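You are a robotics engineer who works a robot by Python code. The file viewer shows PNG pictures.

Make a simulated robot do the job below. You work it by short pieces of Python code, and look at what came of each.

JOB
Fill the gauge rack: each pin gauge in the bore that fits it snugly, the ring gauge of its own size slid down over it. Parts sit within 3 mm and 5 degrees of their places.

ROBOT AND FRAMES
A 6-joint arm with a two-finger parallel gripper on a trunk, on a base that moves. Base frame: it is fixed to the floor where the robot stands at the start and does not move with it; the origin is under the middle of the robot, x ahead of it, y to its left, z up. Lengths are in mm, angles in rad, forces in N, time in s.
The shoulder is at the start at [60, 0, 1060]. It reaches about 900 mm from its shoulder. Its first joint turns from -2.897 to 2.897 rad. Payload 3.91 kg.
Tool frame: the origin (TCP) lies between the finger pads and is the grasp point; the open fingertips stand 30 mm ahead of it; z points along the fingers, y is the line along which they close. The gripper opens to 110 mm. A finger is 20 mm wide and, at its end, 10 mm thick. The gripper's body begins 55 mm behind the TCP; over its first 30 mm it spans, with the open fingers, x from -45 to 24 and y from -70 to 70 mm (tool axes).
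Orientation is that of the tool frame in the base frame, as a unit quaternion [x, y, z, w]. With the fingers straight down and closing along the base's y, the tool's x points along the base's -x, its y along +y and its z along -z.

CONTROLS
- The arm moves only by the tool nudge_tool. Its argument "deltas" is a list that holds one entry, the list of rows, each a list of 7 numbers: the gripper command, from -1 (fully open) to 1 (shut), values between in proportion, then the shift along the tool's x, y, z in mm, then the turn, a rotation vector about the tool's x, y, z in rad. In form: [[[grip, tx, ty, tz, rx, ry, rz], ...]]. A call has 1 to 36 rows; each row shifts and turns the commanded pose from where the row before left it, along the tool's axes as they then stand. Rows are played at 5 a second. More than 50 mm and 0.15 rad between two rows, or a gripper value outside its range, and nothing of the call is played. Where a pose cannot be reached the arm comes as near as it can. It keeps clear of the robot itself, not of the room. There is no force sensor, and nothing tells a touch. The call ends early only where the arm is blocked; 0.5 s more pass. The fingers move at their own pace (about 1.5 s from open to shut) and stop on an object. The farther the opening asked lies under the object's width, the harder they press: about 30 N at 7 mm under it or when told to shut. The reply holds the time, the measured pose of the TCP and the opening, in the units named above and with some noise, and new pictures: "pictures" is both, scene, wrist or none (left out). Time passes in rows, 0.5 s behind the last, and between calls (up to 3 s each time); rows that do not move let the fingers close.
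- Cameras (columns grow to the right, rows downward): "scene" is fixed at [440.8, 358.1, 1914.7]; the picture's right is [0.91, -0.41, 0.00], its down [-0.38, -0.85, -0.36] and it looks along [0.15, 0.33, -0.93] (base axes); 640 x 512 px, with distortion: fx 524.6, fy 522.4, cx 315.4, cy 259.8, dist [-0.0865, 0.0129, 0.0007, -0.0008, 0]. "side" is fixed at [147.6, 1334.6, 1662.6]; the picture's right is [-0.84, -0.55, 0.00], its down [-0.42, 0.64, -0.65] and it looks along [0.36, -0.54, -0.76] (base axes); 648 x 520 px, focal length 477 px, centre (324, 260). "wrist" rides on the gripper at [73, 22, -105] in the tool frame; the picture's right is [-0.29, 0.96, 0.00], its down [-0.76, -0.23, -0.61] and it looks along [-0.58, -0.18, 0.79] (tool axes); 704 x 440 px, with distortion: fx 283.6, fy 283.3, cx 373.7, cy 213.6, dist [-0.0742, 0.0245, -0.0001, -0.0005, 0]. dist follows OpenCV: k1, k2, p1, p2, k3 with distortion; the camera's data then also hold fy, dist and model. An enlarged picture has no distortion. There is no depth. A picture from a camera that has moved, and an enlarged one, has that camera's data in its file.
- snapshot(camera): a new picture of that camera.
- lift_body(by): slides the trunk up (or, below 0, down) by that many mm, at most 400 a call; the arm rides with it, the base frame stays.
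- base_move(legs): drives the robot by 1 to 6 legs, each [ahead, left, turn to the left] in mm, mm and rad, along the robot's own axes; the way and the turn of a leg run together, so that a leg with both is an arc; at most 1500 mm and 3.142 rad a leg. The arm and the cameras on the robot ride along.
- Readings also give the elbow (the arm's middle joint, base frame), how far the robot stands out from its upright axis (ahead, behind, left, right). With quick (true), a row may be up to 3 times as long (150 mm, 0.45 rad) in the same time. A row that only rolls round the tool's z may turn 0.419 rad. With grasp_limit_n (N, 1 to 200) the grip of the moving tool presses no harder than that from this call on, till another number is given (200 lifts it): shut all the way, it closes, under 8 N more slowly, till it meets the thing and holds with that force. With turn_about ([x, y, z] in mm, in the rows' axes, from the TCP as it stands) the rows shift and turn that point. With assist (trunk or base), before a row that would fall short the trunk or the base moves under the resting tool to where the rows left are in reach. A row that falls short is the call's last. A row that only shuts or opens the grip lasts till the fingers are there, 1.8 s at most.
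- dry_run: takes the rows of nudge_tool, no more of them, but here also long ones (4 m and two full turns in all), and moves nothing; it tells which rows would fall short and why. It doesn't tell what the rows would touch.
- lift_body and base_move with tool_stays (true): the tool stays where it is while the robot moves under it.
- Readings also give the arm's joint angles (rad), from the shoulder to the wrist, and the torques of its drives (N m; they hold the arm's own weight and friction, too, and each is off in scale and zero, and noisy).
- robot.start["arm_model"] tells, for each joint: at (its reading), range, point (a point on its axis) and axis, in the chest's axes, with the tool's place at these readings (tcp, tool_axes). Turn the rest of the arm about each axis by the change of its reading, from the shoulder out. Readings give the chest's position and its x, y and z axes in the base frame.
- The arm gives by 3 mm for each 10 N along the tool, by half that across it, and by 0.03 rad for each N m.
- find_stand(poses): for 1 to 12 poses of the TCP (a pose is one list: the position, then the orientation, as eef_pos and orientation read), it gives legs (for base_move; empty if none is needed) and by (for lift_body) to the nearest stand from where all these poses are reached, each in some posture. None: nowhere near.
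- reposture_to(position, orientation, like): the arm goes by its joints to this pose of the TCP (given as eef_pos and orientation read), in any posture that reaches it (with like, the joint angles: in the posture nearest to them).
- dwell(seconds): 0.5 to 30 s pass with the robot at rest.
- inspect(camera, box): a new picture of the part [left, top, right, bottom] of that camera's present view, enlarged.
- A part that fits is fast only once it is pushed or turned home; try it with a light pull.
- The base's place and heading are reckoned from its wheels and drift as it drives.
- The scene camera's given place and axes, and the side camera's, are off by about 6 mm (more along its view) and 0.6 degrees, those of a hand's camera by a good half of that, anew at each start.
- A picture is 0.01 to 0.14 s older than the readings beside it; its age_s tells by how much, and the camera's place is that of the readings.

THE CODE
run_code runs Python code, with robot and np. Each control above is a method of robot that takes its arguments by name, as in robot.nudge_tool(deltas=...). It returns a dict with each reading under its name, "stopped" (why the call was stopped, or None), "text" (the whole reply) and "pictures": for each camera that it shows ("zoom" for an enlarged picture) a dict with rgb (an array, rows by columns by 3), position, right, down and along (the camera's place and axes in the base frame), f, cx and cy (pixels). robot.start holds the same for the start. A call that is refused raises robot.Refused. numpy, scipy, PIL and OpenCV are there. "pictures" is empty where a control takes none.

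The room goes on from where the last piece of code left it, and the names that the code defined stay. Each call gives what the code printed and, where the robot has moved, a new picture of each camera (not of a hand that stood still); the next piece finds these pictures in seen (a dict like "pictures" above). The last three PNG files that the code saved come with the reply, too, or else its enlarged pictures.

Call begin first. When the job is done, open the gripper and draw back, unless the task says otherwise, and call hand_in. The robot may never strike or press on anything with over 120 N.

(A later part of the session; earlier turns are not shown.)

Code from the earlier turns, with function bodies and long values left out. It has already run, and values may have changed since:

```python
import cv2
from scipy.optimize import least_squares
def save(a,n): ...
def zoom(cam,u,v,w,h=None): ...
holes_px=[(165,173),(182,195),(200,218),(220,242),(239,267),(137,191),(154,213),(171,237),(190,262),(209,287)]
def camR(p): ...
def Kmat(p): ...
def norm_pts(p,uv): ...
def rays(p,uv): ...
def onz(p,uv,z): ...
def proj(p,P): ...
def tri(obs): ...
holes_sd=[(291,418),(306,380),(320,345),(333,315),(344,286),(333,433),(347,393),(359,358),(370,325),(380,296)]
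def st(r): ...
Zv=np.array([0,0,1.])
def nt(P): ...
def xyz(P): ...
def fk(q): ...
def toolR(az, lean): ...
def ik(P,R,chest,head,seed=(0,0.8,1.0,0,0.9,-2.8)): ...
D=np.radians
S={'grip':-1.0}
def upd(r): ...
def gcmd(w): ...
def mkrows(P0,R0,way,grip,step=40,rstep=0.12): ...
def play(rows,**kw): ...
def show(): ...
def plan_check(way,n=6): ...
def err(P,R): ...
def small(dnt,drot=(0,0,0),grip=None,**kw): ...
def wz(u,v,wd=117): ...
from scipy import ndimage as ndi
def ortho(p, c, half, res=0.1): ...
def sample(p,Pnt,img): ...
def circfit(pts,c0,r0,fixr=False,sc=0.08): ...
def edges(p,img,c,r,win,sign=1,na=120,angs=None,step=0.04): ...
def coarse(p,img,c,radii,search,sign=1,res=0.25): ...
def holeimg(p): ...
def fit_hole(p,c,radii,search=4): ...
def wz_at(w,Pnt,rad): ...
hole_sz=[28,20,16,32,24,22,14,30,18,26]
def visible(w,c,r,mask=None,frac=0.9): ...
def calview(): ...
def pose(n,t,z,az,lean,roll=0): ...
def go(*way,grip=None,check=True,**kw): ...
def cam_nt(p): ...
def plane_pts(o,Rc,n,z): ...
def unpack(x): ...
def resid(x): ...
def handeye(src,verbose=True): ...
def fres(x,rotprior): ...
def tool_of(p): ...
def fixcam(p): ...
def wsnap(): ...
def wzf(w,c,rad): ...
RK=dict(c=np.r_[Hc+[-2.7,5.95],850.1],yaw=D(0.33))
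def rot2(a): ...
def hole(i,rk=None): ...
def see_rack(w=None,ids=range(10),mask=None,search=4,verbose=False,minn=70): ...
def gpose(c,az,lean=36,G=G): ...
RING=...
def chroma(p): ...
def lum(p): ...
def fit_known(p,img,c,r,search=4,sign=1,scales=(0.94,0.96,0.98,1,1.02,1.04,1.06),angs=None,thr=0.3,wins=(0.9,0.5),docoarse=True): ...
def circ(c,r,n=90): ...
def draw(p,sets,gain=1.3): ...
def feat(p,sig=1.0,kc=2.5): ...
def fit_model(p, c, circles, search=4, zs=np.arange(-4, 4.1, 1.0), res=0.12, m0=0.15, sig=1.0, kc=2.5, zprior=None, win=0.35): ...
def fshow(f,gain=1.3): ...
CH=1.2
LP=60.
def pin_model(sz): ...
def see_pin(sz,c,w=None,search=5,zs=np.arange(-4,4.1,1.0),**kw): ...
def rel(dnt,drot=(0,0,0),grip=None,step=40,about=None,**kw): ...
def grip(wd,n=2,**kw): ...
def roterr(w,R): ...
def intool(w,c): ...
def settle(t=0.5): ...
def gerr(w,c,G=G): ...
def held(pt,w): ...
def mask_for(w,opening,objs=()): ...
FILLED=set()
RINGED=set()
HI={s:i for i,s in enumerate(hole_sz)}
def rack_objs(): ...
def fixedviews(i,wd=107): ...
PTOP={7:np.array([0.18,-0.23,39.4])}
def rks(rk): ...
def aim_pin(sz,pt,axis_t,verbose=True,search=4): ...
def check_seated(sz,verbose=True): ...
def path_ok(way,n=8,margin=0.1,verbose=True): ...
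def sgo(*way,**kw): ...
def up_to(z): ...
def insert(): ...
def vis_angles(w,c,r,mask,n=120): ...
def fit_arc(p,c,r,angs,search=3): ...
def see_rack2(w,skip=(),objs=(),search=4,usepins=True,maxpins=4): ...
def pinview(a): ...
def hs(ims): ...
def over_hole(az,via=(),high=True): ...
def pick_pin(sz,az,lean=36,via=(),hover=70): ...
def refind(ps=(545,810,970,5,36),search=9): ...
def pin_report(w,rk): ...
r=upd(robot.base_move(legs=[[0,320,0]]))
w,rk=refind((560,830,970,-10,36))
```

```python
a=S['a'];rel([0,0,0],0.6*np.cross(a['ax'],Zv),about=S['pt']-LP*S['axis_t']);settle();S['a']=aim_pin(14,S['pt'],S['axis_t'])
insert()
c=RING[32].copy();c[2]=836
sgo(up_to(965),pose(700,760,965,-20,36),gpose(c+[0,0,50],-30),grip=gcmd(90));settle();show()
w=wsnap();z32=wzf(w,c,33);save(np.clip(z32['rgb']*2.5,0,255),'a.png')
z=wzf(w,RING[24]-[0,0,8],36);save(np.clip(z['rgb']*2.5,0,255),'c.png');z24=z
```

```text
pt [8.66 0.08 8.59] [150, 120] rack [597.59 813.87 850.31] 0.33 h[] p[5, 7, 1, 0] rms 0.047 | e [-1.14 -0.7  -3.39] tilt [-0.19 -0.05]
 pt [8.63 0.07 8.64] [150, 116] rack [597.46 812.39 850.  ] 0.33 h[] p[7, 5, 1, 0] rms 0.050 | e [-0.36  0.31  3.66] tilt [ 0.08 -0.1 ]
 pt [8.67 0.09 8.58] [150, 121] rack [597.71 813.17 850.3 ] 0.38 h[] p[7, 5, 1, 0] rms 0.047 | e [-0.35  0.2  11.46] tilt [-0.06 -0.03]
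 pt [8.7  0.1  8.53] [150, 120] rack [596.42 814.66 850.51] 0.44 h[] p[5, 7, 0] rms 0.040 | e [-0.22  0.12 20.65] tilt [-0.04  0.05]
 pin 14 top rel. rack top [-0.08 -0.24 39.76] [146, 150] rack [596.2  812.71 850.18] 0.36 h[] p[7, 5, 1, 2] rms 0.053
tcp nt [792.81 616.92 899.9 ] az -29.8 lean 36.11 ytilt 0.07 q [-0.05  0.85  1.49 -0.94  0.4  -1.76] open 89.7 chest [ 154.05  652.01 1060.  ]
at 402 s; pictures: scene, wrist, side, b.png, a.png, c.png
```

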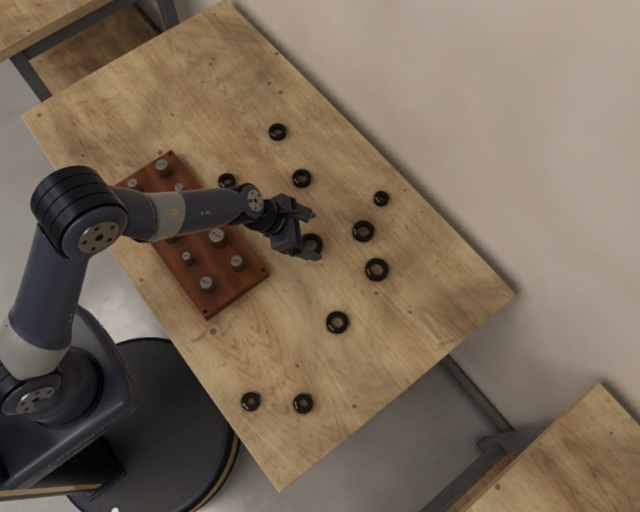

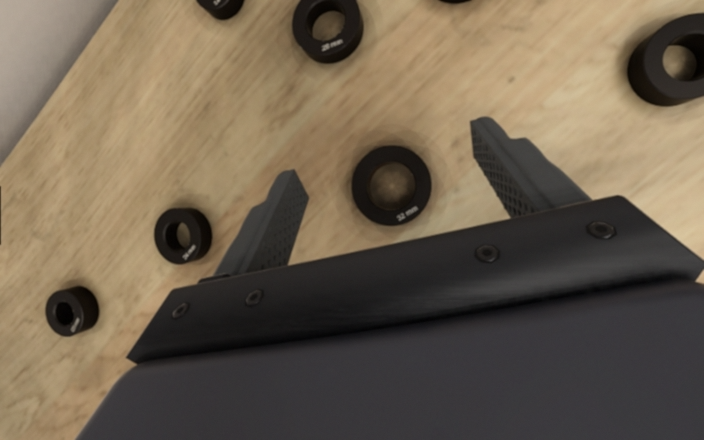

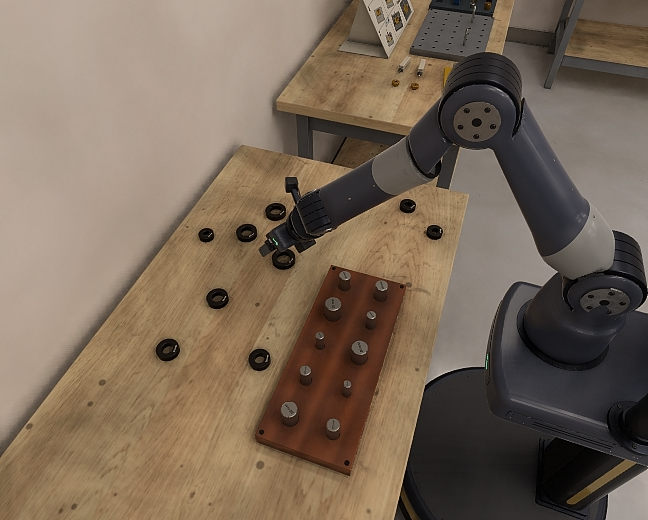

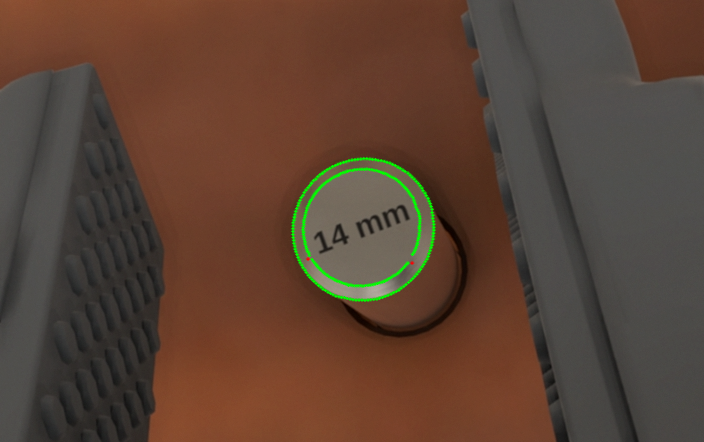

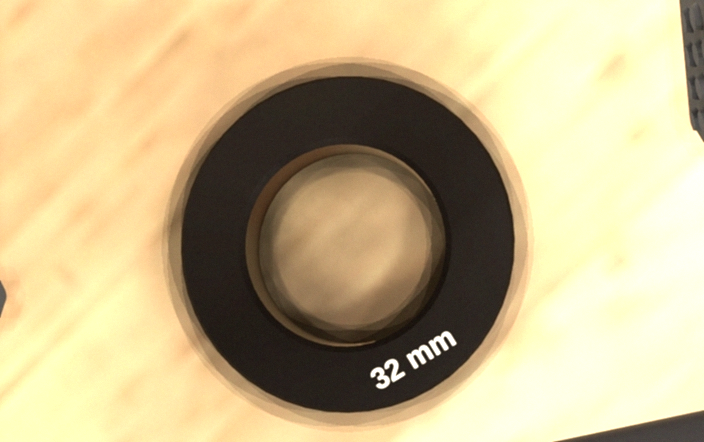

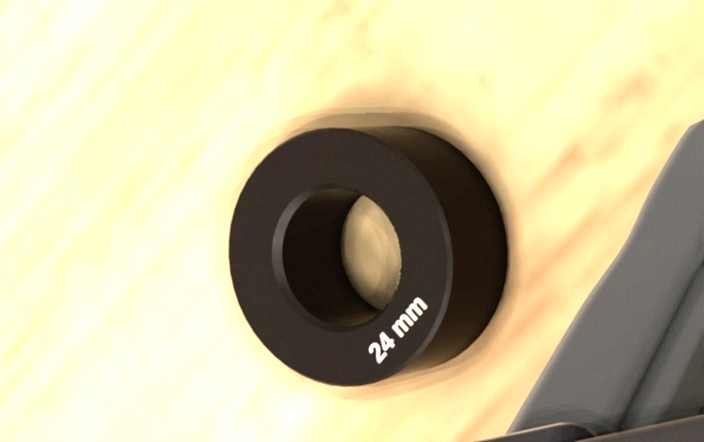

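```python
def contours(z,c):
    g=ndi.gaussian_filter(z['rgb'].astype(np.float32).mean(2),1.0);up=cv2.resize(g,None,fx=3,fy=3,interpolation=cv2.INTER_CUBIC)
    thr=0.5*(np.percentile(g,8)+np.median(g)*0.8)
    cs,hi=cv2.findContours((up<thr).astype(np.uint8),cv2.RETR_CCOMP,cv2.CHAIN_APPROX_NONE)
    uv=proj(z,xyz(c))[0]*3
    k=max([i for i in range(len(cs)) if hi[0][i][3]<0 and cv2.pointPolygonTest(cs[i],tuple(map(float,uv)),False)>0],key=lambda i:cv2.contourArea(cs[i]))
    kids=[i for i in range(len(cs)) if hi[0][i][3]==k];j=max(kids,key=lambda i:cv2.contourArea(cs[i]))
    f=lambda c:((c[::6,0]+0.5)/3-0.5)
    return f(cs[k]),f(cs[j])
def segd(o,d,c,z0,z1,mode):
    a=o[:2]+d[:,:2]*((z0-o[2])/d[:,2])[:,None]-c;b=o[:2]+d[:,:2]*((z1-o[2])/d[:,2])[:,None]-c
    if mode=='max': return np.maximum(np.linalg.norm(a,axis=1),np.linalg.norm(b,axis=1))
    v=b-a;s=np.clip(-(a*v).sum(1)/(v*v).sum(1),0,1);return np.linalg.norm(a+v*s[:,None],axis=1)
for s_ in (24,22,28,32):
    c=RING[s_].copy();c[2]=828;z=wzf(w,c,s_/2+22)
    try: co,ci=contours(z,c)
    except Exception as ex: print(s_,ex);continue
    o=nt(z['position']);do=nt(rays(z,co));di=nt(rays(z,ci))
    def f(x): return np.r_[segd(o,do,x[:2],820+0.5,820+x[2]-0.5,'min')-x[3]/2,segd(o,di,x[:2],820+1,820+x[2]-1,'max')-x[4]/2]
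    s=least_squares(f,[c[0],c[1],15,s_+21,s_],loss='soft_l1',f_scale=0.1);print(s_,s.x,np.sqrt(np.mean(s.fun**2)),RING[s_])
save(np.zeros((8,8,3)),'a.png')
```

```text
24 [887.23 766.63  14.65  45.78  23.42] 0.4836915427354868 [891.5  762.59 839.  ]
22 [920.67 911.29  14.67  43.64  34.7 ] 0.6594828019670393 [925.49 908.09 839.  ]
28 [914.62 570.01  10.67  50.91  24.41] 2.4139790644673105 [915.75 566.45 839.  ]
32 [797.99 615.83  15.39  54.12  26.28] 0.5462322695898365 [799.67 613.16 839.  ]
at 402 s; pictures: a.png
```

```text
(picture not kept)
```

```python
def lin(p): return ndi.gaussian_filter(np.sqrt(p['rgb'].astype(np.float32).mean(2)),0.8)
ims=[]
for s_,c0 in ((24,(887.2,766.6)),(22,(920.7,911.3)),(32,(798,615.8))):
    c=np.r_[c0,828];z=wzf(w,c,s_/2+20);o=nt(z['position']);img=lin(z)
    v=c[:2]-o[:2];a0=np.arctan2(v[1],v[0]);A=np.linspace(-1.3,1.3,60)
    x=np.array([c[0],c[1],15,s_+22,s_+0.4])
    for win in (1.2,0.5):
        sets=[(a0+A,lambda x:(x[3]/2,820+x[2]-0.5),1),(a0+np.pi+A,lambda x:(x[3]/2,820.5),1),(a0+np.pi+A*0.6,lambda x:(x[4]/2,820+x[2]-1.2),-1),(a0+A*0.6,lambda x:(x[4]/2,821.2),-1)]
        if s_==32: sets=[(a0+A*2.4,lambda x:(x[3]/2,820+x[2]-0.5),1),(a0+A*1.2,lambda x:(x[4]/2,820+x[2]-1.2),-1)]
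        E=[]
        for an,fn,sg in sets:
            r_,z_=fn(x);pts,st_,_=edges(z,img,np.r_[x[:2],z_],r_,win,sg,angs=an);E.append(np.c_[pts,np.full(len(pts),z_)])
        def f(x):
            out=[]
            for e,(an,fn,sg) in zip(E,sets):
                r_,z_=fn(x);p=o+(e-o)*((z_-o[2])/(e[:,2]-o[2]))[:,None];out.append(np.linalg.norm(p[:,:2]-x[:2],axis=1)-r_)
            return np.concatenate(out+[[(x[2]-15)*0.01]])
        s=least_squares(f,x,loss='cauchy',f_scale=0.06);x=s.x
    print(s_,x,np.median(np.abs(s.fun)));ims.append(draw(z,[(e,(0,255,0)) for e in E],2.5))
save(hs(ims),'a.png')
```

```text
24 [887.56 767.38  14.09  45.72  24.28] 0.027665145194173846
22 [920.61 911.55  14.8   42.89  20.31] 0.05480074916469846
32 [797.29 615.73  18.35  52.71  31.87] 0.013530464667564246
at 402 s; pictures: none, as the robot has not moved
```

```python
save(hs(ims),'r1.png')
def ring_outer(w,s_,c,Rg):
    z=wzf(w,c,Rg+6);img=lin(z);o=nt(z['position'])
    f=fit_known(z,img,c,Rg,search=4,scales=(0.97,0.985,1,1.015,1.03));return z,f
obsR=[]
zz,f=ring_outer(w,32,np.r_[797.3,615.7,834],27);obsR.append((nt(w['position']),f));print(f['c'],f['n'])
for d in ([0,0,-30],[0,0,90]):
    rel(d,step=20);settle();w=wsnap();zz,f=ring_outer(w,32,np.r_[797.3,615.7,834],27);obsR.append((nt(w['position']),f));print(nt(w['position']),f['c'],f['n'],f['r_plane'])
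for o,f in obsR: print(o[2],(o[2]-834)/f['r_plane'])
A_=np.array([[(o[2]-834)/f['r_plane'],1] for o,f in obsR]);print(np.linalg.lstsq(A_,np.array([o[2] for o,f in obsR]),rcond=None)[0])
```

```text
[797.8  615.95 833.34] 180
[777.24 607.37 992.18] [798.08 615.37 832.  ] 178 26.663232799056082
[ 778.39  606.97 1083.07] [798.65 614.52 832.37] 180 26.824300210100432
1022.1763381605336 6.993906219818165
992.1844703642955 5.9326815902794605
1083.0741720783412 9.28539309981905
[ 27.02 832.39]
at 406 s; pictures: scene, wrist, side
```

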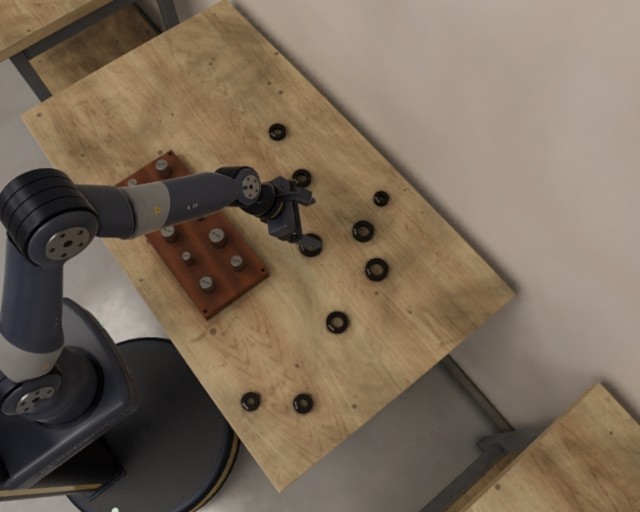

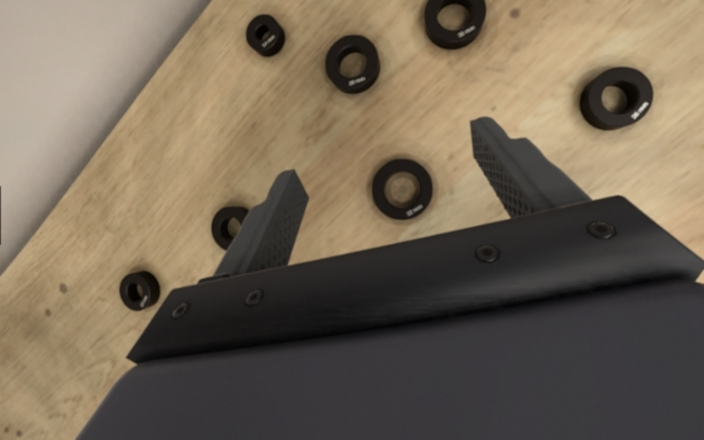

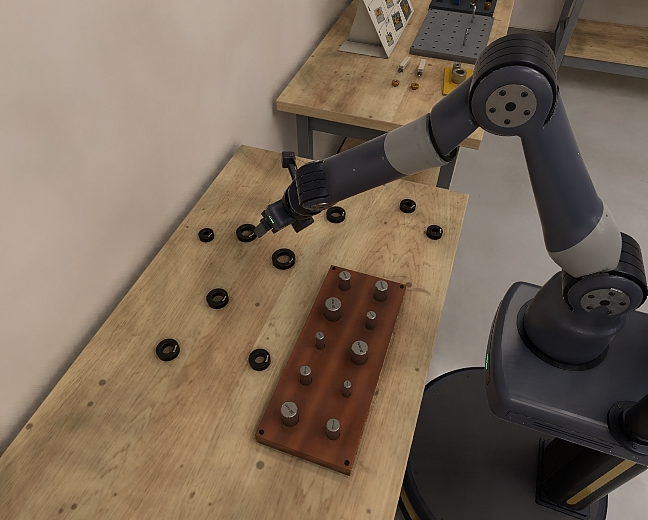

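```python
TR=14.;PH=38.5
def Rg(sz): return sz/2+11
def Gring(lean,clear=2.2):
    L=D(lean);return np.array([-10,0,30.])+1.5*np.array([np.cos(L),0,np.sin(L)])+(TR-clear)*np.array([np.sin(L),0,-np.cos(L)])
def see_ring(sz,c,w=None,search=4,inhand=False):
    w=w or wsnap();c=np.array(c,float)-[0,0,0.5];z=wzf(w,c,Rg(sz)+search+1);A=np.linspace(0,2*np.pi,180,endpoint=False)
    if inhand:
        y=nt(w['Rt'][:,1]);ay=np.arctan2(y[1],y[0]);A=A[np.abs(np.cos(A-ay))<0.8]
    f=fit_known(z,lin(z),c,Rg(sz),search=search,scales=(0.97,0.985,1,1.015,1.03),angs=A,thr=0.25)
    f['c']=f['c']+[0,0,0.5];f['p']=z;f['frac']=f['n']/len(A);return f
def ring_down(sz,az,lean=25,via=(),hover=55):
    Rw=toolR(D(az),D(lean));c=RING[sz].copy();c[2]=833.2;Gr=Gring(lean)
    way=[up_to(960),*via,gpose(c+[0,0,110],az,lean,Gr),gpose(c+[0,0,hover],az,lean,Gr)]
    assert path_ok(way+[gpose(c,az,lean,Gr)])
    go(*way,grip=gcmd(2*Rg(sz)+22));settle()
    f=see_ring(sz,c,search=9);w=f['p'];e=gerr(w,f['c'],Gr);print('hover',f['c'],round(f['frac'],2),e,'table est',RING[sz])
    assert f['frac']>0.6 and abs(f['c'][2]-833.2)<4
    rel(e+[0,0,18],roterr(w,Rw),about=Gr,step=20);settle()
    f=see_ring(sz,f['c']);w=f['p'];e=gerr(w,f['c'],Gr);print('near',f['c'],round(f['frac'],2),e)
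    assert f['frac']>0.6 and np.linalg.norm(e[:2])<5 and abs(e[2]+18)<4
    rel(e+[0,0,2],step=8);settle()
    for k in range(4):
        f=see_ring(sz,f['c'],search=3);w=f['p'];e=gerr(w,f['c'],Gr);re=roterr(w,Rw);print('at',f['c'],round(f['frac'],2),e,np.degrees(re))
        assert f['frac']>0.6 and np.linalg.norm(e)<5
        if np.linalg.norm(e[:2])<1.0 and abs(e[2])<0.8 and np.degrees(np.abs(re[:2]).max())<0.4: break
        rel(e*0.85,re*[1,1,0]*0.6,about=Gr);settle()
    S.update(sz=sz,lean=lean,f=f);return f
f=ring_down(32,-30)
z=zoom('side',283,250,107);z2=zoom('scene',310,245,107);save(hs([fshow(f,2),z['rgb'],z2['rgb']]),'a.png');show()
```

```text
hover [798.57 614.08 833.69] 1.0 [  1.37   2.12 -54.86] table est [799.67 613.16 839.  ]
near [799.01 615.04 832.58] 1.0 [ -0.4   -0.81 -17.71]
at [797.21 614.92 831.91] 0.96 [ 0.56  0.38 -1.95] [ 0.02  0.09 -0.15]
at [799.4  616.06 832.83] 0.97 [-0.36 -0.04 -1.13] [ 0.02  0.18 -0.1 ]
at [798.08 615.23 833.11] 0.96 [ 0.41 -0.3   0.14] [ 0.    0.02 -0.04]
tcp nt [796.52 618.16 852.  ] az -29.9 lean 25.05 ytilt -0.11 q [-0.02  0.96  1.36 -0.49  0.48 -2.2 ] open 76.6 chest [ 154.15  651.98 1060.  ]
at 412 s; pictures: scene, wrist, side, a.png
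```

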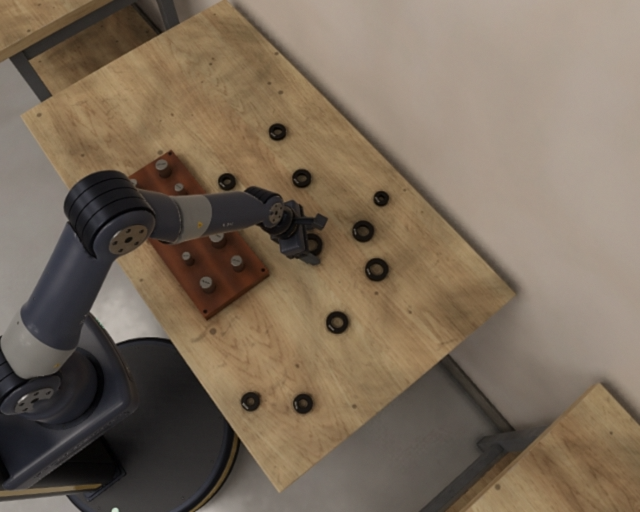

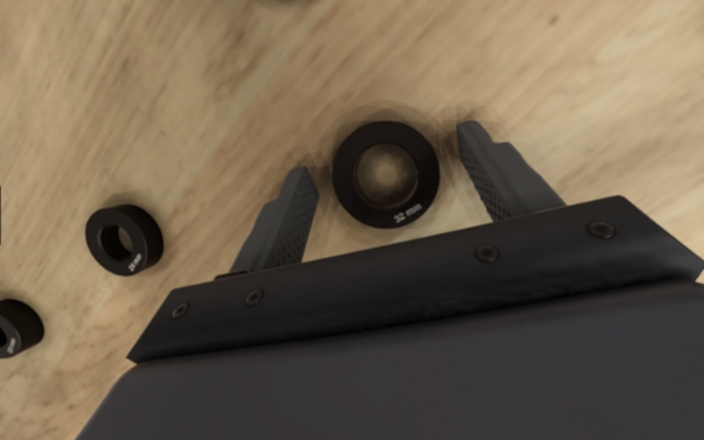

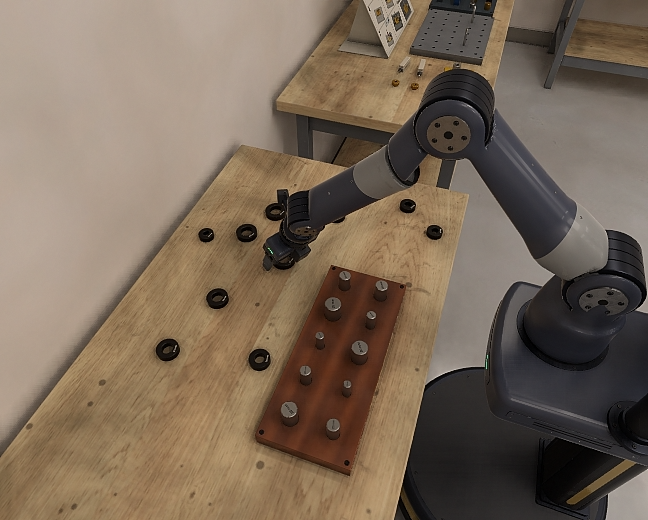

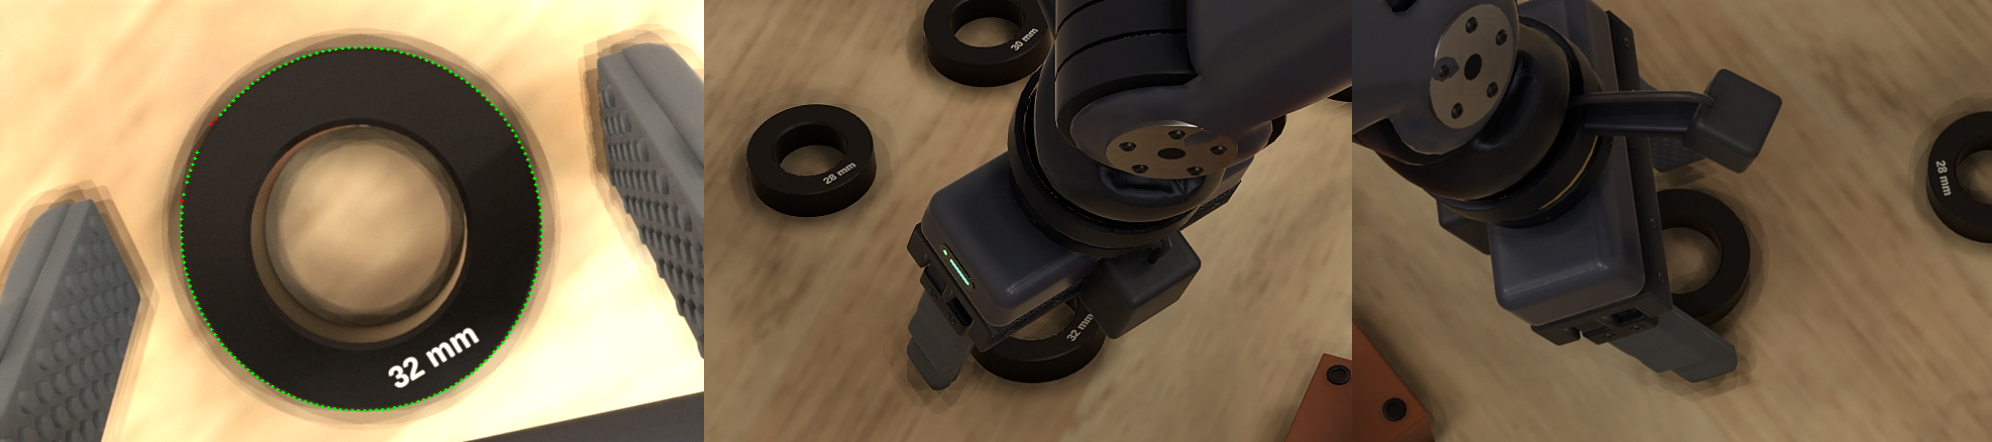

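```python
def ringview(f,sz,ax=None,extra=()):
    ax=Zv if ax is None else ax;c=f['c'];r=sz/2+0.2
    return draw(f['p'],[(f['pts'],(0,255,0)),(f['out'],(255,0,0)),(circ(c-ax*1.2,r,24),(0,255,255)),(circ(c-ax*(TR-1.2),r,24),(255,0,255))]+list(extra),2.2)
def ring_grab():
    sz,f=S['sz'],S['f'];p0=intool(f['p'],f['c'])
    grip(2*Rg(sz)+5);settle();w=wsnap();axis_t=w['Rt'].T@Zv*[1,0,1];axis_t/=np.linalg.norm(axis_t)
    grip(None,3);settle();w=wsnap()
    f=see_ring(sz,held(p0,w),w,search=3,inhand=True);pt=intool(w,f['c']);print('gripped',pt,round(f['frac'],2),'opening',S['open'])
    S.update(pt=pt,axis_t=axis_t)
    assert abs(S['open']-2*Rg(sz))<2.5
    rel([0,0,8],step=4);rel([0,0,100],step=20);settle();w=wsnap()
    f=see_ring(sz,held(pt,w),w,search=3,inhand=True);pt2=intool(w,f['c']);print('lifted',pt2,round(f['frac'],2),'opening',S['open'])
    S.update(pt=pt2);assert np.linalg.norm(pt2-pt)<2.5
    return ringview(f,sz,nt(w['Rt']@axis_t))
save(ring_grab(),'a.png')
```

```text
gripped [-3.32 -0.12 20.25] 0.92 opening 52.6
lifted [-3.44 -0.14 20.45] 1.0 opening 52.6
at 418 s; pictures: scene, wrist, side, a.png
```

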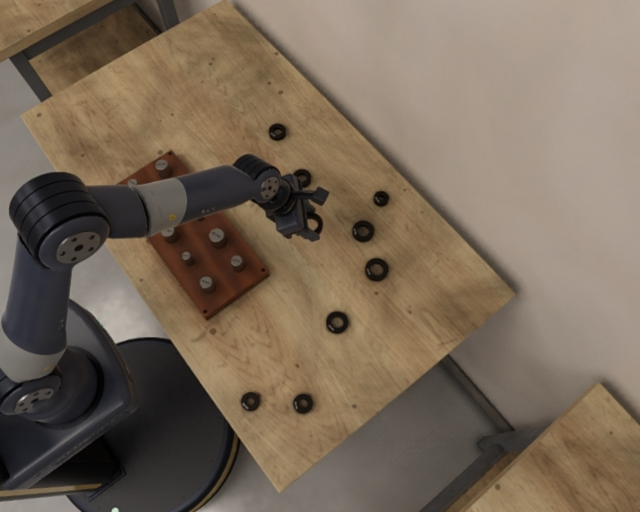

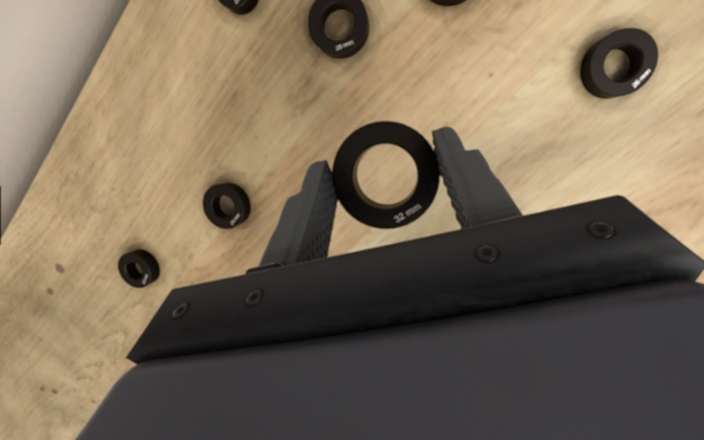

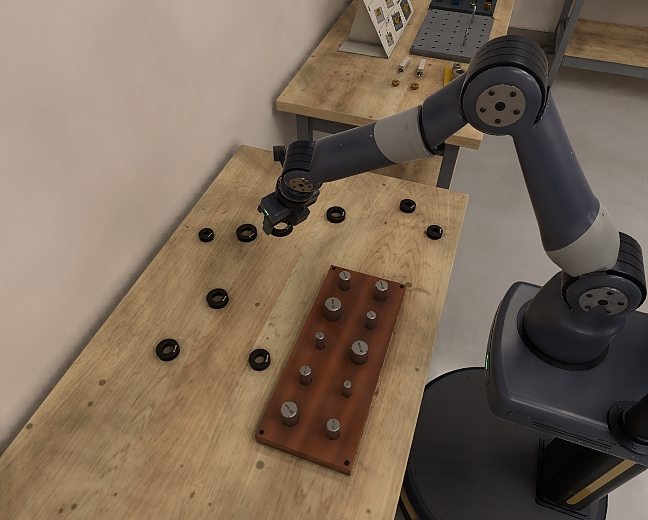

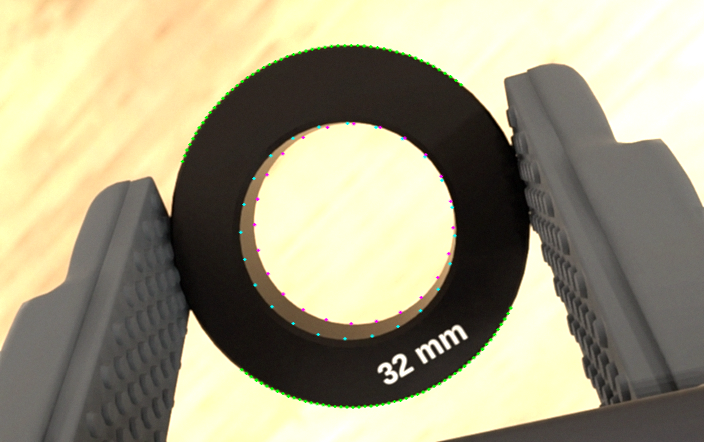

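```python
def rack_objs(): return [(hole(i)+[0,0,39],hole_sz[i]/2,39) for i in FILLED]
def through(w,rc,sz,pc,r,dz):
    o=nt(w['position'])
    def fn(A):
        Pn=np.c_[pc[0]+r*np.cos(A),pc[1]+r*np.sin(A),np.full(len(A),pc[2]+dz)];ok=np.ones(len(A),bool)
        for zz in (rc[2]-1.2,rc[2]-TR+1.2):
            if zz>pc[2]+dz:
                p=o+(Pn-o)*((zz-o[2])/(Pn[:,2]-o[2]))[:,None];ok&=np.linalg.norm(p[:,:2]-rc[:2],axis=1)<sz/2+0.2-0.6
        return ok
    return fn
def aim_ring(search=4,direct=True):
    sz,pt,axis_t=S['sz'],S['pt'],S['axis_t'];i=HI[sz]
    w=wsnap();f=see_ring(sz,held(pt,w),w,search=2.5,inhand=True);pt=intool(w,f['c']);ax=nt(w['Rt']@axis_t);bot=f['c']-TR*ax
    rk=see_rack2(w,[i],[(f['c'],Rg(sz),TR)],search=search,maxpins=5)
    pc=hole(i,rk)+PTOP[i] if rk else hole(i)+PTOP[i];pd=None;nn=None
    if direct:
        try:
            cs=[(sz/2-CH,0,through(w,f['c'],sz,pc,sz/2-CH,0)),(sz/2,-CH,through(w,f['c'],sz,pc,sz/2,-CH))]
            g=fit_model(wzf(w,pc,sz/2+3),pc,cs,search=0.8,zs=np.array([0.]),zprior=(pc[2],2.0));pd=g['c'];nn=g['n']
        except Exception as ex: pd=None
    e=pc-bot
    print(' pt',pt,round(f['frac'],2),rks(rk) if rk else None,'| e',e,'direct',None if pd is None else pd-pc,nn,'tilt',np.degrees(ax[:2]))
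    return dict(e=e,pt=pt,ax=ax,rk=rk,f=f,w=w,pc=pc,pd=pd,nn=nn)
def aimview(a):
    sz=S['sz'];return ringview(a['f'],sz,a['ax'],[(circ(a['pc'],sz/2-CH,36),(255,255,0))])
def over_pin(az,via=(),high=True):
    sz,pt,axis_t,lean=S['sz'],S['pt'],S['axis_t'],S['lean'];i=HI[sz];pc=hole(i)+PTOP[i]
    way=list(via)+([gpose(pc+[0,0,TR+42],az,lean,G=pt)] if high else [])+[gpose(pc+[0,0,TR+16],az,lean,G=pt)]
    assert path_ok(way+[gpose(pc+[0,0,TR-PH],az,lean,G=pt)])
    go(*way,step=30,rstep=0.09);settle()
    a=aim_ring(search=5);pt=S['pt']=a['pt']
    assert np.linalg.norm(a['e'][:2])<8 and abs(a['e'][2]+16)<6 and len(a['rk']['pins'])>=1
    RK['c']=0.5*(RK['c']+a['rk']['c'])
    rel(a['e']+[0,0,4],np.cross(a['ax'],Zv)*0.8,about=pt-TR*axis_t,step=6);settle()
    for k in range(3):
        a=aim_ring();S['pt']=a['pt']
        if np.linalg.norm(a['e'][:2])<0.6: break
        rel(a['e']*[0.8,0.8,0]);settle()
    S['a']=a
    zz=[zoom(cam,hp[i][0],hp[i][1]-12,107) for cam,hp in (('scene',holes_px),('side',holes_sd))]
    save(hs([np.clip(z['rgb']*1.5,0,255) for z in zz]+[aimview(a)]),'a.png')
over_pin(-12)
```

```text
pt [-3.31 -0.06 20.29] 1.0 rack [596.51 813.69 849.56] 0.33 h[] p[4, 1, 0] rms 0.058 | e [  0.62   1.58 -13.63] direct [-0.02  0.09 -0.01] [150, 104] tilt [0.05 0.07]
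 pt [-3.3  -0.05 20.26] 1.0 rack [596.24 813.93 849.37] 0.43 h[] p[4, 0] rms 0.032 | e [-0.95 -0.44 -4.24] direct [0.05 0.2  0.  ] [144, 69] tilt [0.15 0.14]
 pt [-3.29 -0.05 20.27] 1.0 rack [596.93 814.49 849.09] 0.43 h[] p[4, 0] rms 0.033 | e [ 0.3   0.02 -4.58] direct [ 0.03  0.19 -0.03] [150, 85] tilt [0.03 0.15]
at 424 s; pictures: scene, wrist, side, a.png
```

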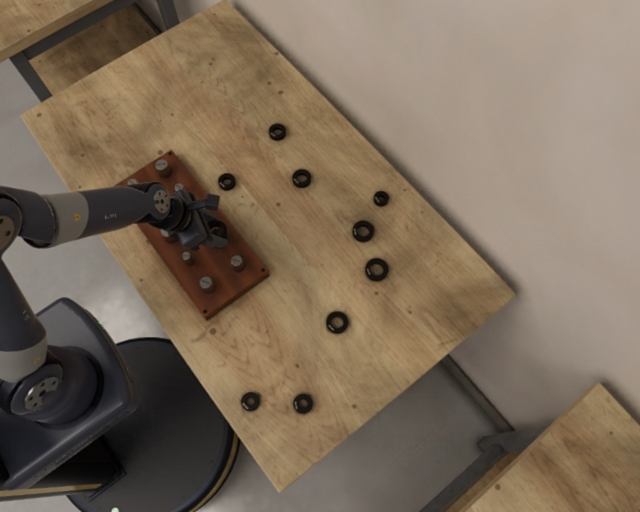

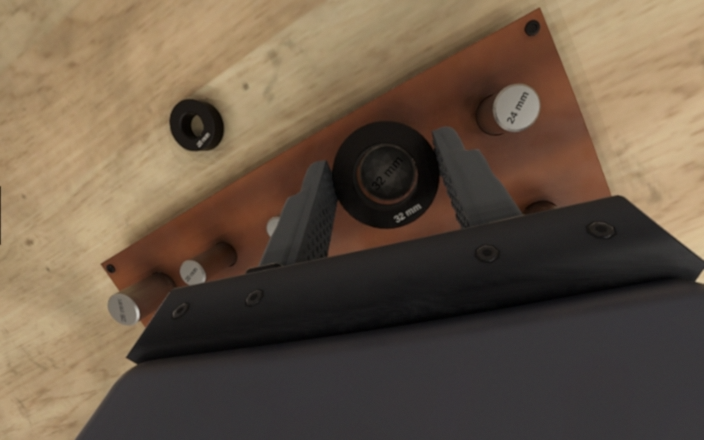

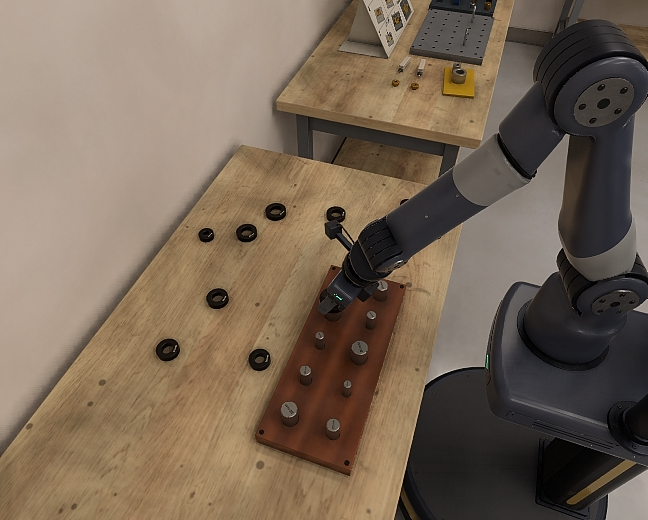

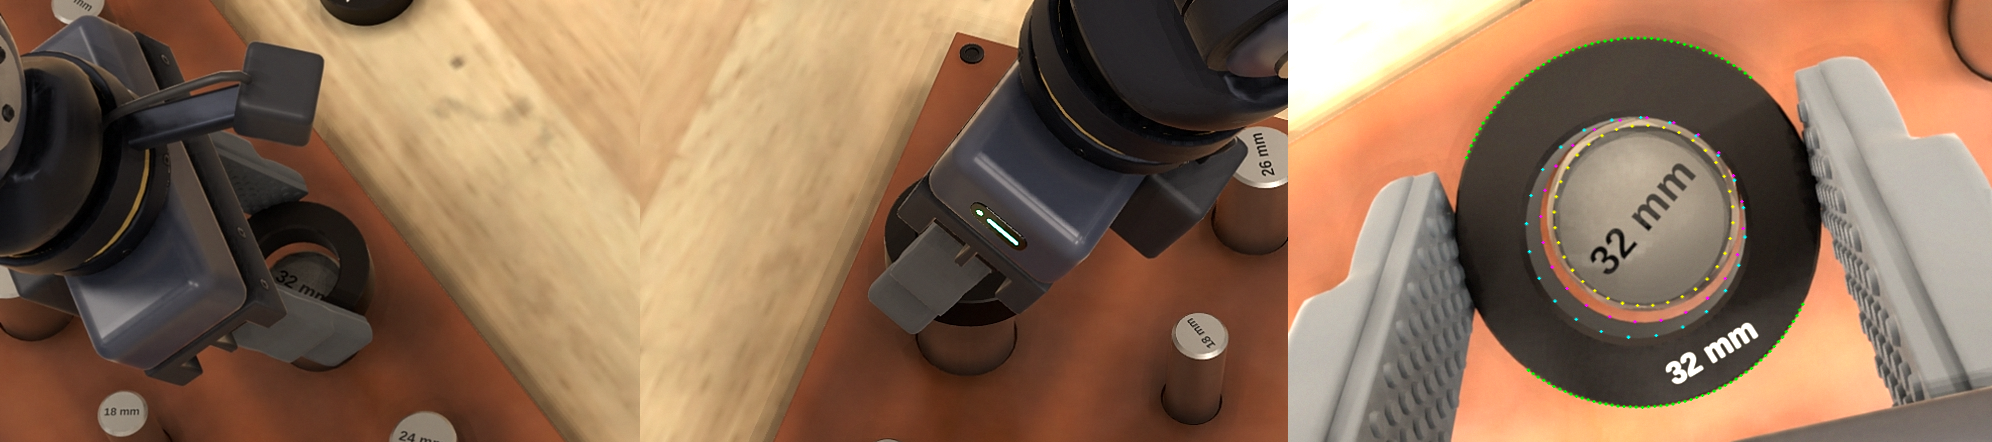

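```python
def aim_low():
    sz,pt,axis_t=S['sz'],S['pt'],S['axis_t'];i=HI[sz]
    w=wsnap();f=see_ring(sz,held(pt,w),w,search=2.5,inhand=True);pt=intool(w,f['c']);ax=nt(w['Rt']@axis_t);bot=f['c']-TR*ax
    pc=hole(i)+PTOP[i];pc[:2]=f['c'][:2]
    g=see_pin(sz,pc,w,search=1.2,zs=np.arange(-2,2.1,1));pc=g['c']-[0,0,0.3];e=pc-bot
    print(' pt',pt,round(f['frac'],2),'pin',g['c'],g['n'],'| e',e,'tilt',np.degrees(ax[:2]),'tau',S['tau'][:5])
    return dict(e=e,pt=pt,ax=ax,f=f,w=w,pc=pc,g=g)
def slide():
    sz,pt,a=S['sz'],S['pt'],S['a'];i=HI[sz]
    rel([a['e'][0]*0.7,a['e'][1]*0.7,a['e'][2]-4.5],step=2);settle()
    a=aim_ring();S['a2']=a
    assert a['e'][2]>2.8 and np.linalg.norm(a['pt']-pt)<1.2
    rel([0,0,-6],step=3);settle()
    a=aim_ring(direct=False);S['a2']=a
    assert a['e'][2]>8 and np.linalg.norm(a['pt']-pt)<1.2
    rel([0,0,-12],step=3);settle()
    a=aim_low();S['a2']=a
    assert a['e'][2]>19 and np.linalg.norm(a['pt']-pt)<1.2
    rel([0,0,a['e'][2]-36.5],step=3);settle()
    a=aim_low();S['a2']=a
    assert a['e'][2]>34 and np.linalg.norm(a['pt']-pt)<1.5
    rel([0,0,a['e'][2]-38.6],step=1.2);settle()
    a=aim_low();S['a2']=a
    assert a['e'][2]>36.8
    grip(2*Rg(sz)+8);settle()
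    rel([0,0,12],step=6);rel([0,0,45],step=15);settle()
    w=wsnap();g=see_pin(sz,hole(i)+PTOP[i],w,search=3);f=see_ring(sz,g['c']-[0,0,PH-TR],w,search=3,inhand=True)
    print('ring',sz,'top under pin top by',g['c']-f['c'],round(f['frac'],2),g['n'])
    RINGED.add(i);save(draw(f['p'],[(f['pts'],(0,255,0)),(g['pts'],(0,255,255))],1.8),'b.png')
slide()
```

```text
pt [-3.28 -0.05 20.25] 1.0 rack [597.36 815.43 849.09] 0.42 h[] p[4, 0] rms 0.030 | e [-0.36 -0.05  3.18] direct [ 0.12 -0.01  0.82] [150, 27] tilt [0.07 0.13]
 pt [-3.27 -0.06 20.23] 1.0 rack [597.79 813.47 850.28] 0.42 h[] p[4, 0] rms 0.030 | e [-0.31  0.1   9.44] direct None None tilt [0.07 0.11]
 pt [-3.21 -0.08 20.14] 0.57 pin [636.68 737.4  888.71] [150, 138] | e [-0.11  0.16 21.53] tilt [0.09 0.05] tau [ -0.34 -14.71  -2.56  -0.3   -0.22]
 pt [-1.7   0.23 18.41] 0.52 pin [637.07 738.89 889.95] [150, 138] | e [-0.82  0.3  34.98] tilt [0.11 0.09] tau [ -0.53 -15.03  -2.49  -0.28  -0.23]
Traceback (most recent call last):
  File "code55", line 31, in <module>
    slide()
    ~~~~~^^
  File "code55", line 22, in slide
    assert a['e'][2]>34 and np.linalg.norm(a['pt']-pt)<1.5
           ^^^^^^^^^^^^^^^^^^^^^^^^^^^^^^^^^^^^^^^^^^^^^^^
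AssertionError
at 430 s; pictures: scene, wrist, side, 1514_zoom.png, 1518_zoom.png, 1519_zoom.png
```

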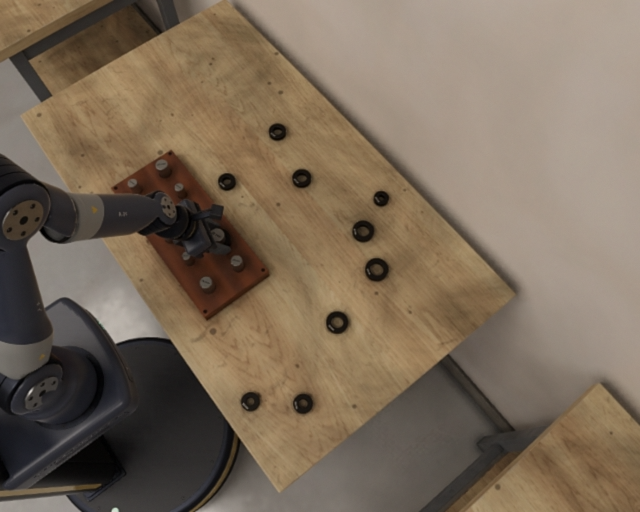

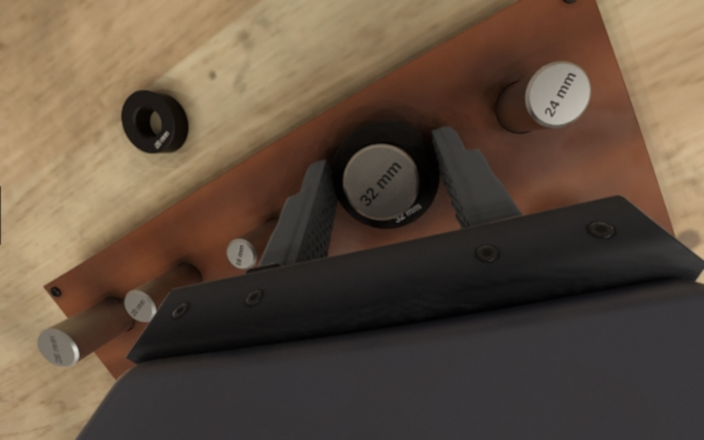

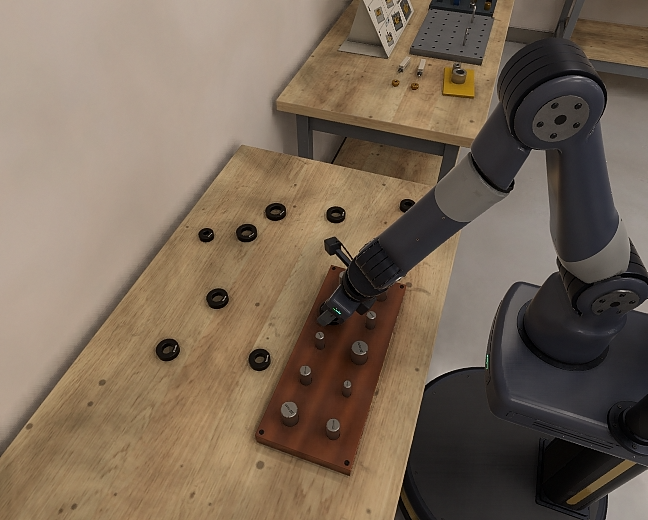

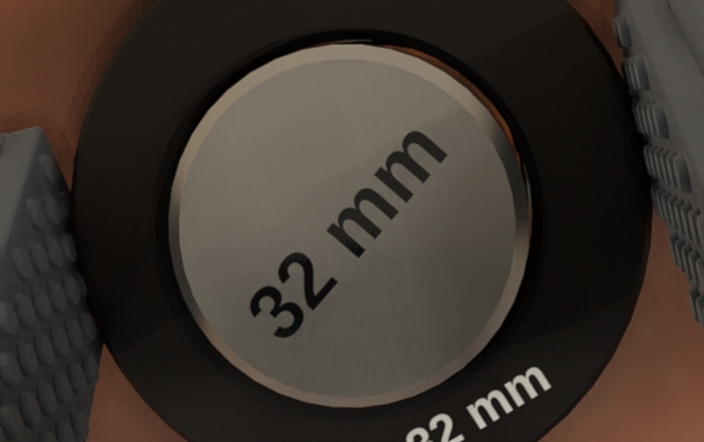

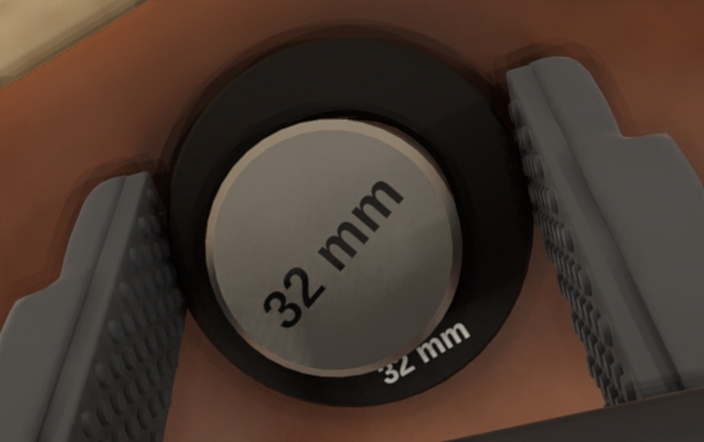

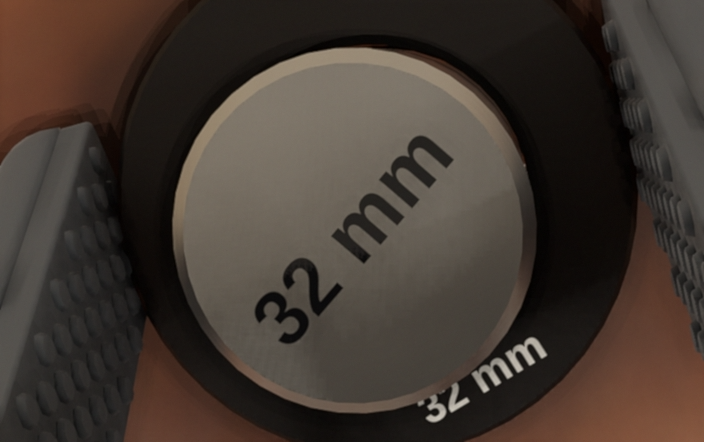

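```python
def see_ring_low(sz,c,w,win=0.45):
    c=np.array(c,float)-[0,0,0.5];z=wzf(w,c,Rg(sz)+3);A=np.linspace(0,2*np.pi,180,endpoint=False)
    y=nt(w['Rt'][:,1]);ay=np.arctan2(y[1],y[0]);A=A[np.abs(np.cos(A-ay))<0.8]
    a=ndi.gaussian_filter(z['rgb'].astype(np.float32),(1.0,1.0,0));img=np.log(a[...,0]+5)
    f=fit_known(z,img,c,Rg(sz),angs=A,thr=0.02,wins=(win,win),docoarse=False)
    f['c']=f['c']+[0,0,0.5];f['p']=z;f['frac']=f['n']/len(A);return f
def aim_low():
    sz,pt,axis_t=S['sz'],S['pt'],S['axis_t'];i=HI[sz]
    w=wsnap();f=see_ring_low(sz,held(pt,w),w);pt2=intool(w,f['c']);ax=nt(w['Rt']@axis_t);bot=held(pt,w)-TR*ax
    pc=hole(i)+PTOP[i];pc[:2]=f['c'][:2]
    g=see_pin(sz,pc,w,search=1.2,zs=np.arange(-2,2.1,1));pc=g['c']-[0,0,0.3];e=pc-bot
    print(' pt',pt2,round(f['frac'],2),'pin',g['c'],g['n'],'| e',e,'tilt',np.degrees(ax[:2]),'tau',S['tau'][:5])
    return dict(e=e,pt=pt2,ax=ax,f=f,w=w,pc=pc,g=g)
a=aim_low();save(fshow(a['f'],2.5),'a.png');print(S['pt'])
```

```text
pt [-3.25 -0.07 20.29] 0.61 pin [637.07 738.88 889.96] [150, 137] | e [-0.24 -0.13 37.35] tilt [0.11 0.09] tau [ -0.53 -15.03  -2.49  -0.28  -0.23]
[-3.29 -0.05 20.27]
at 430 s; pictures: a.png
```

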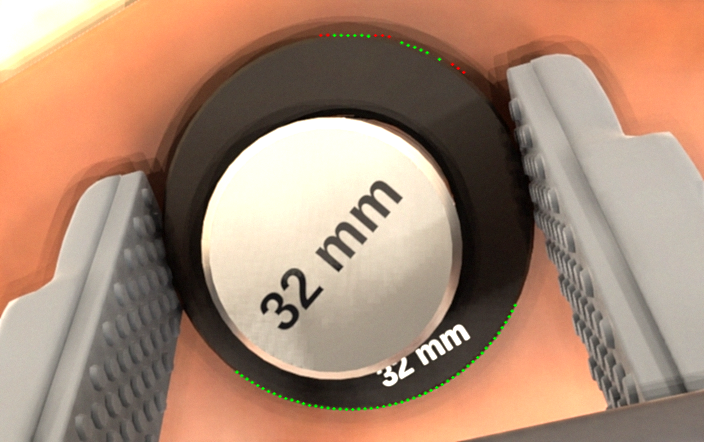

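```python
def finish_ring(a):
    sz=S['sz'];i=HI[sz]
    rel([0,0,a['e'][2]-38.6],step=1.2);settle()
    a=aim_low();S['a2']=a
    assert a['e'][2]>36.8
    grip(2*Rg(sz)+8);settle()
    rel([0,0,12],step=6);rel([0,0,45],step=15);settle()
    w=wsnap();g=see_pin(sz,hole(i)+PTOP[i],w,search=3);f=see_ring_low(sz,g['c']-[0,0,PH-TR+0.4],w,win=0.6)
    print('ring',sz,'top under pin top by',g['c']-f['c'],round(f['frac'],2),g['n'])
    RINGED.add(i)
    zz=[zoom(cam,hp[i][0],hp[i][1]-6,107) for cam,hp in (('scene',holes_px),('side',holes_sd))]
    save(hs([np.clip(z['rgb']*1.5,0,255) for z in zz]+[draw(f['p'],[(f['pts'],(0,255,0)),(g['pts'],(0,255,255))],1.8)]),'b.png')
def slide():
    sz,pt,a=S['sz'],S['pt'],S['a'];i=HI[sz]
    rel([a['e'][0]*0.7,a['e'][1]*0.7,a['e'][2]-5],step=2);settle()
    a=aim_ring();S['a2']=a
    assert a['e'][2]>2.8 and np.linalg.norm(a['pt']-pt)<1.2
    rel([0,0,-6],step=3);settle()
    a=aim_ring(direct=False);S['a2']=a
    assert a['e'][2]>8 and np.linalg.norm(a['pt']-pt)<1.2
    rel([0,0,-12],step=3);settle()
    a=aim_low();S['a2']=a
    assert a['e'][2]>19 and np.linalg.norm(a['pt']-pt)<1.5
    rel([0,0,a['e'][2]-36],step=3);settle()
    a=aim_low();S['a2']=a
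    assert a['e'][2]>34 and np.linalg.norm(a['pt']-pt)<2.5
    finish_ring(a)
finish_ring(a)
```

```text
pt [-3.28 -0.07 20.32] 0.63 pin [636.75 737.   890.15] [150, 133] | e [-0.23  0.03 38.26] tilt [0.13 0.14] tau [ -0.46 -14.9   -2.38  -0.23  -0.2 ]
ring 32 top under pin top by [-0.25 -0.09 24.9 ] 0.72 [150, 138]
at 435 s; pictures: scene, wrist, side, b.png
```

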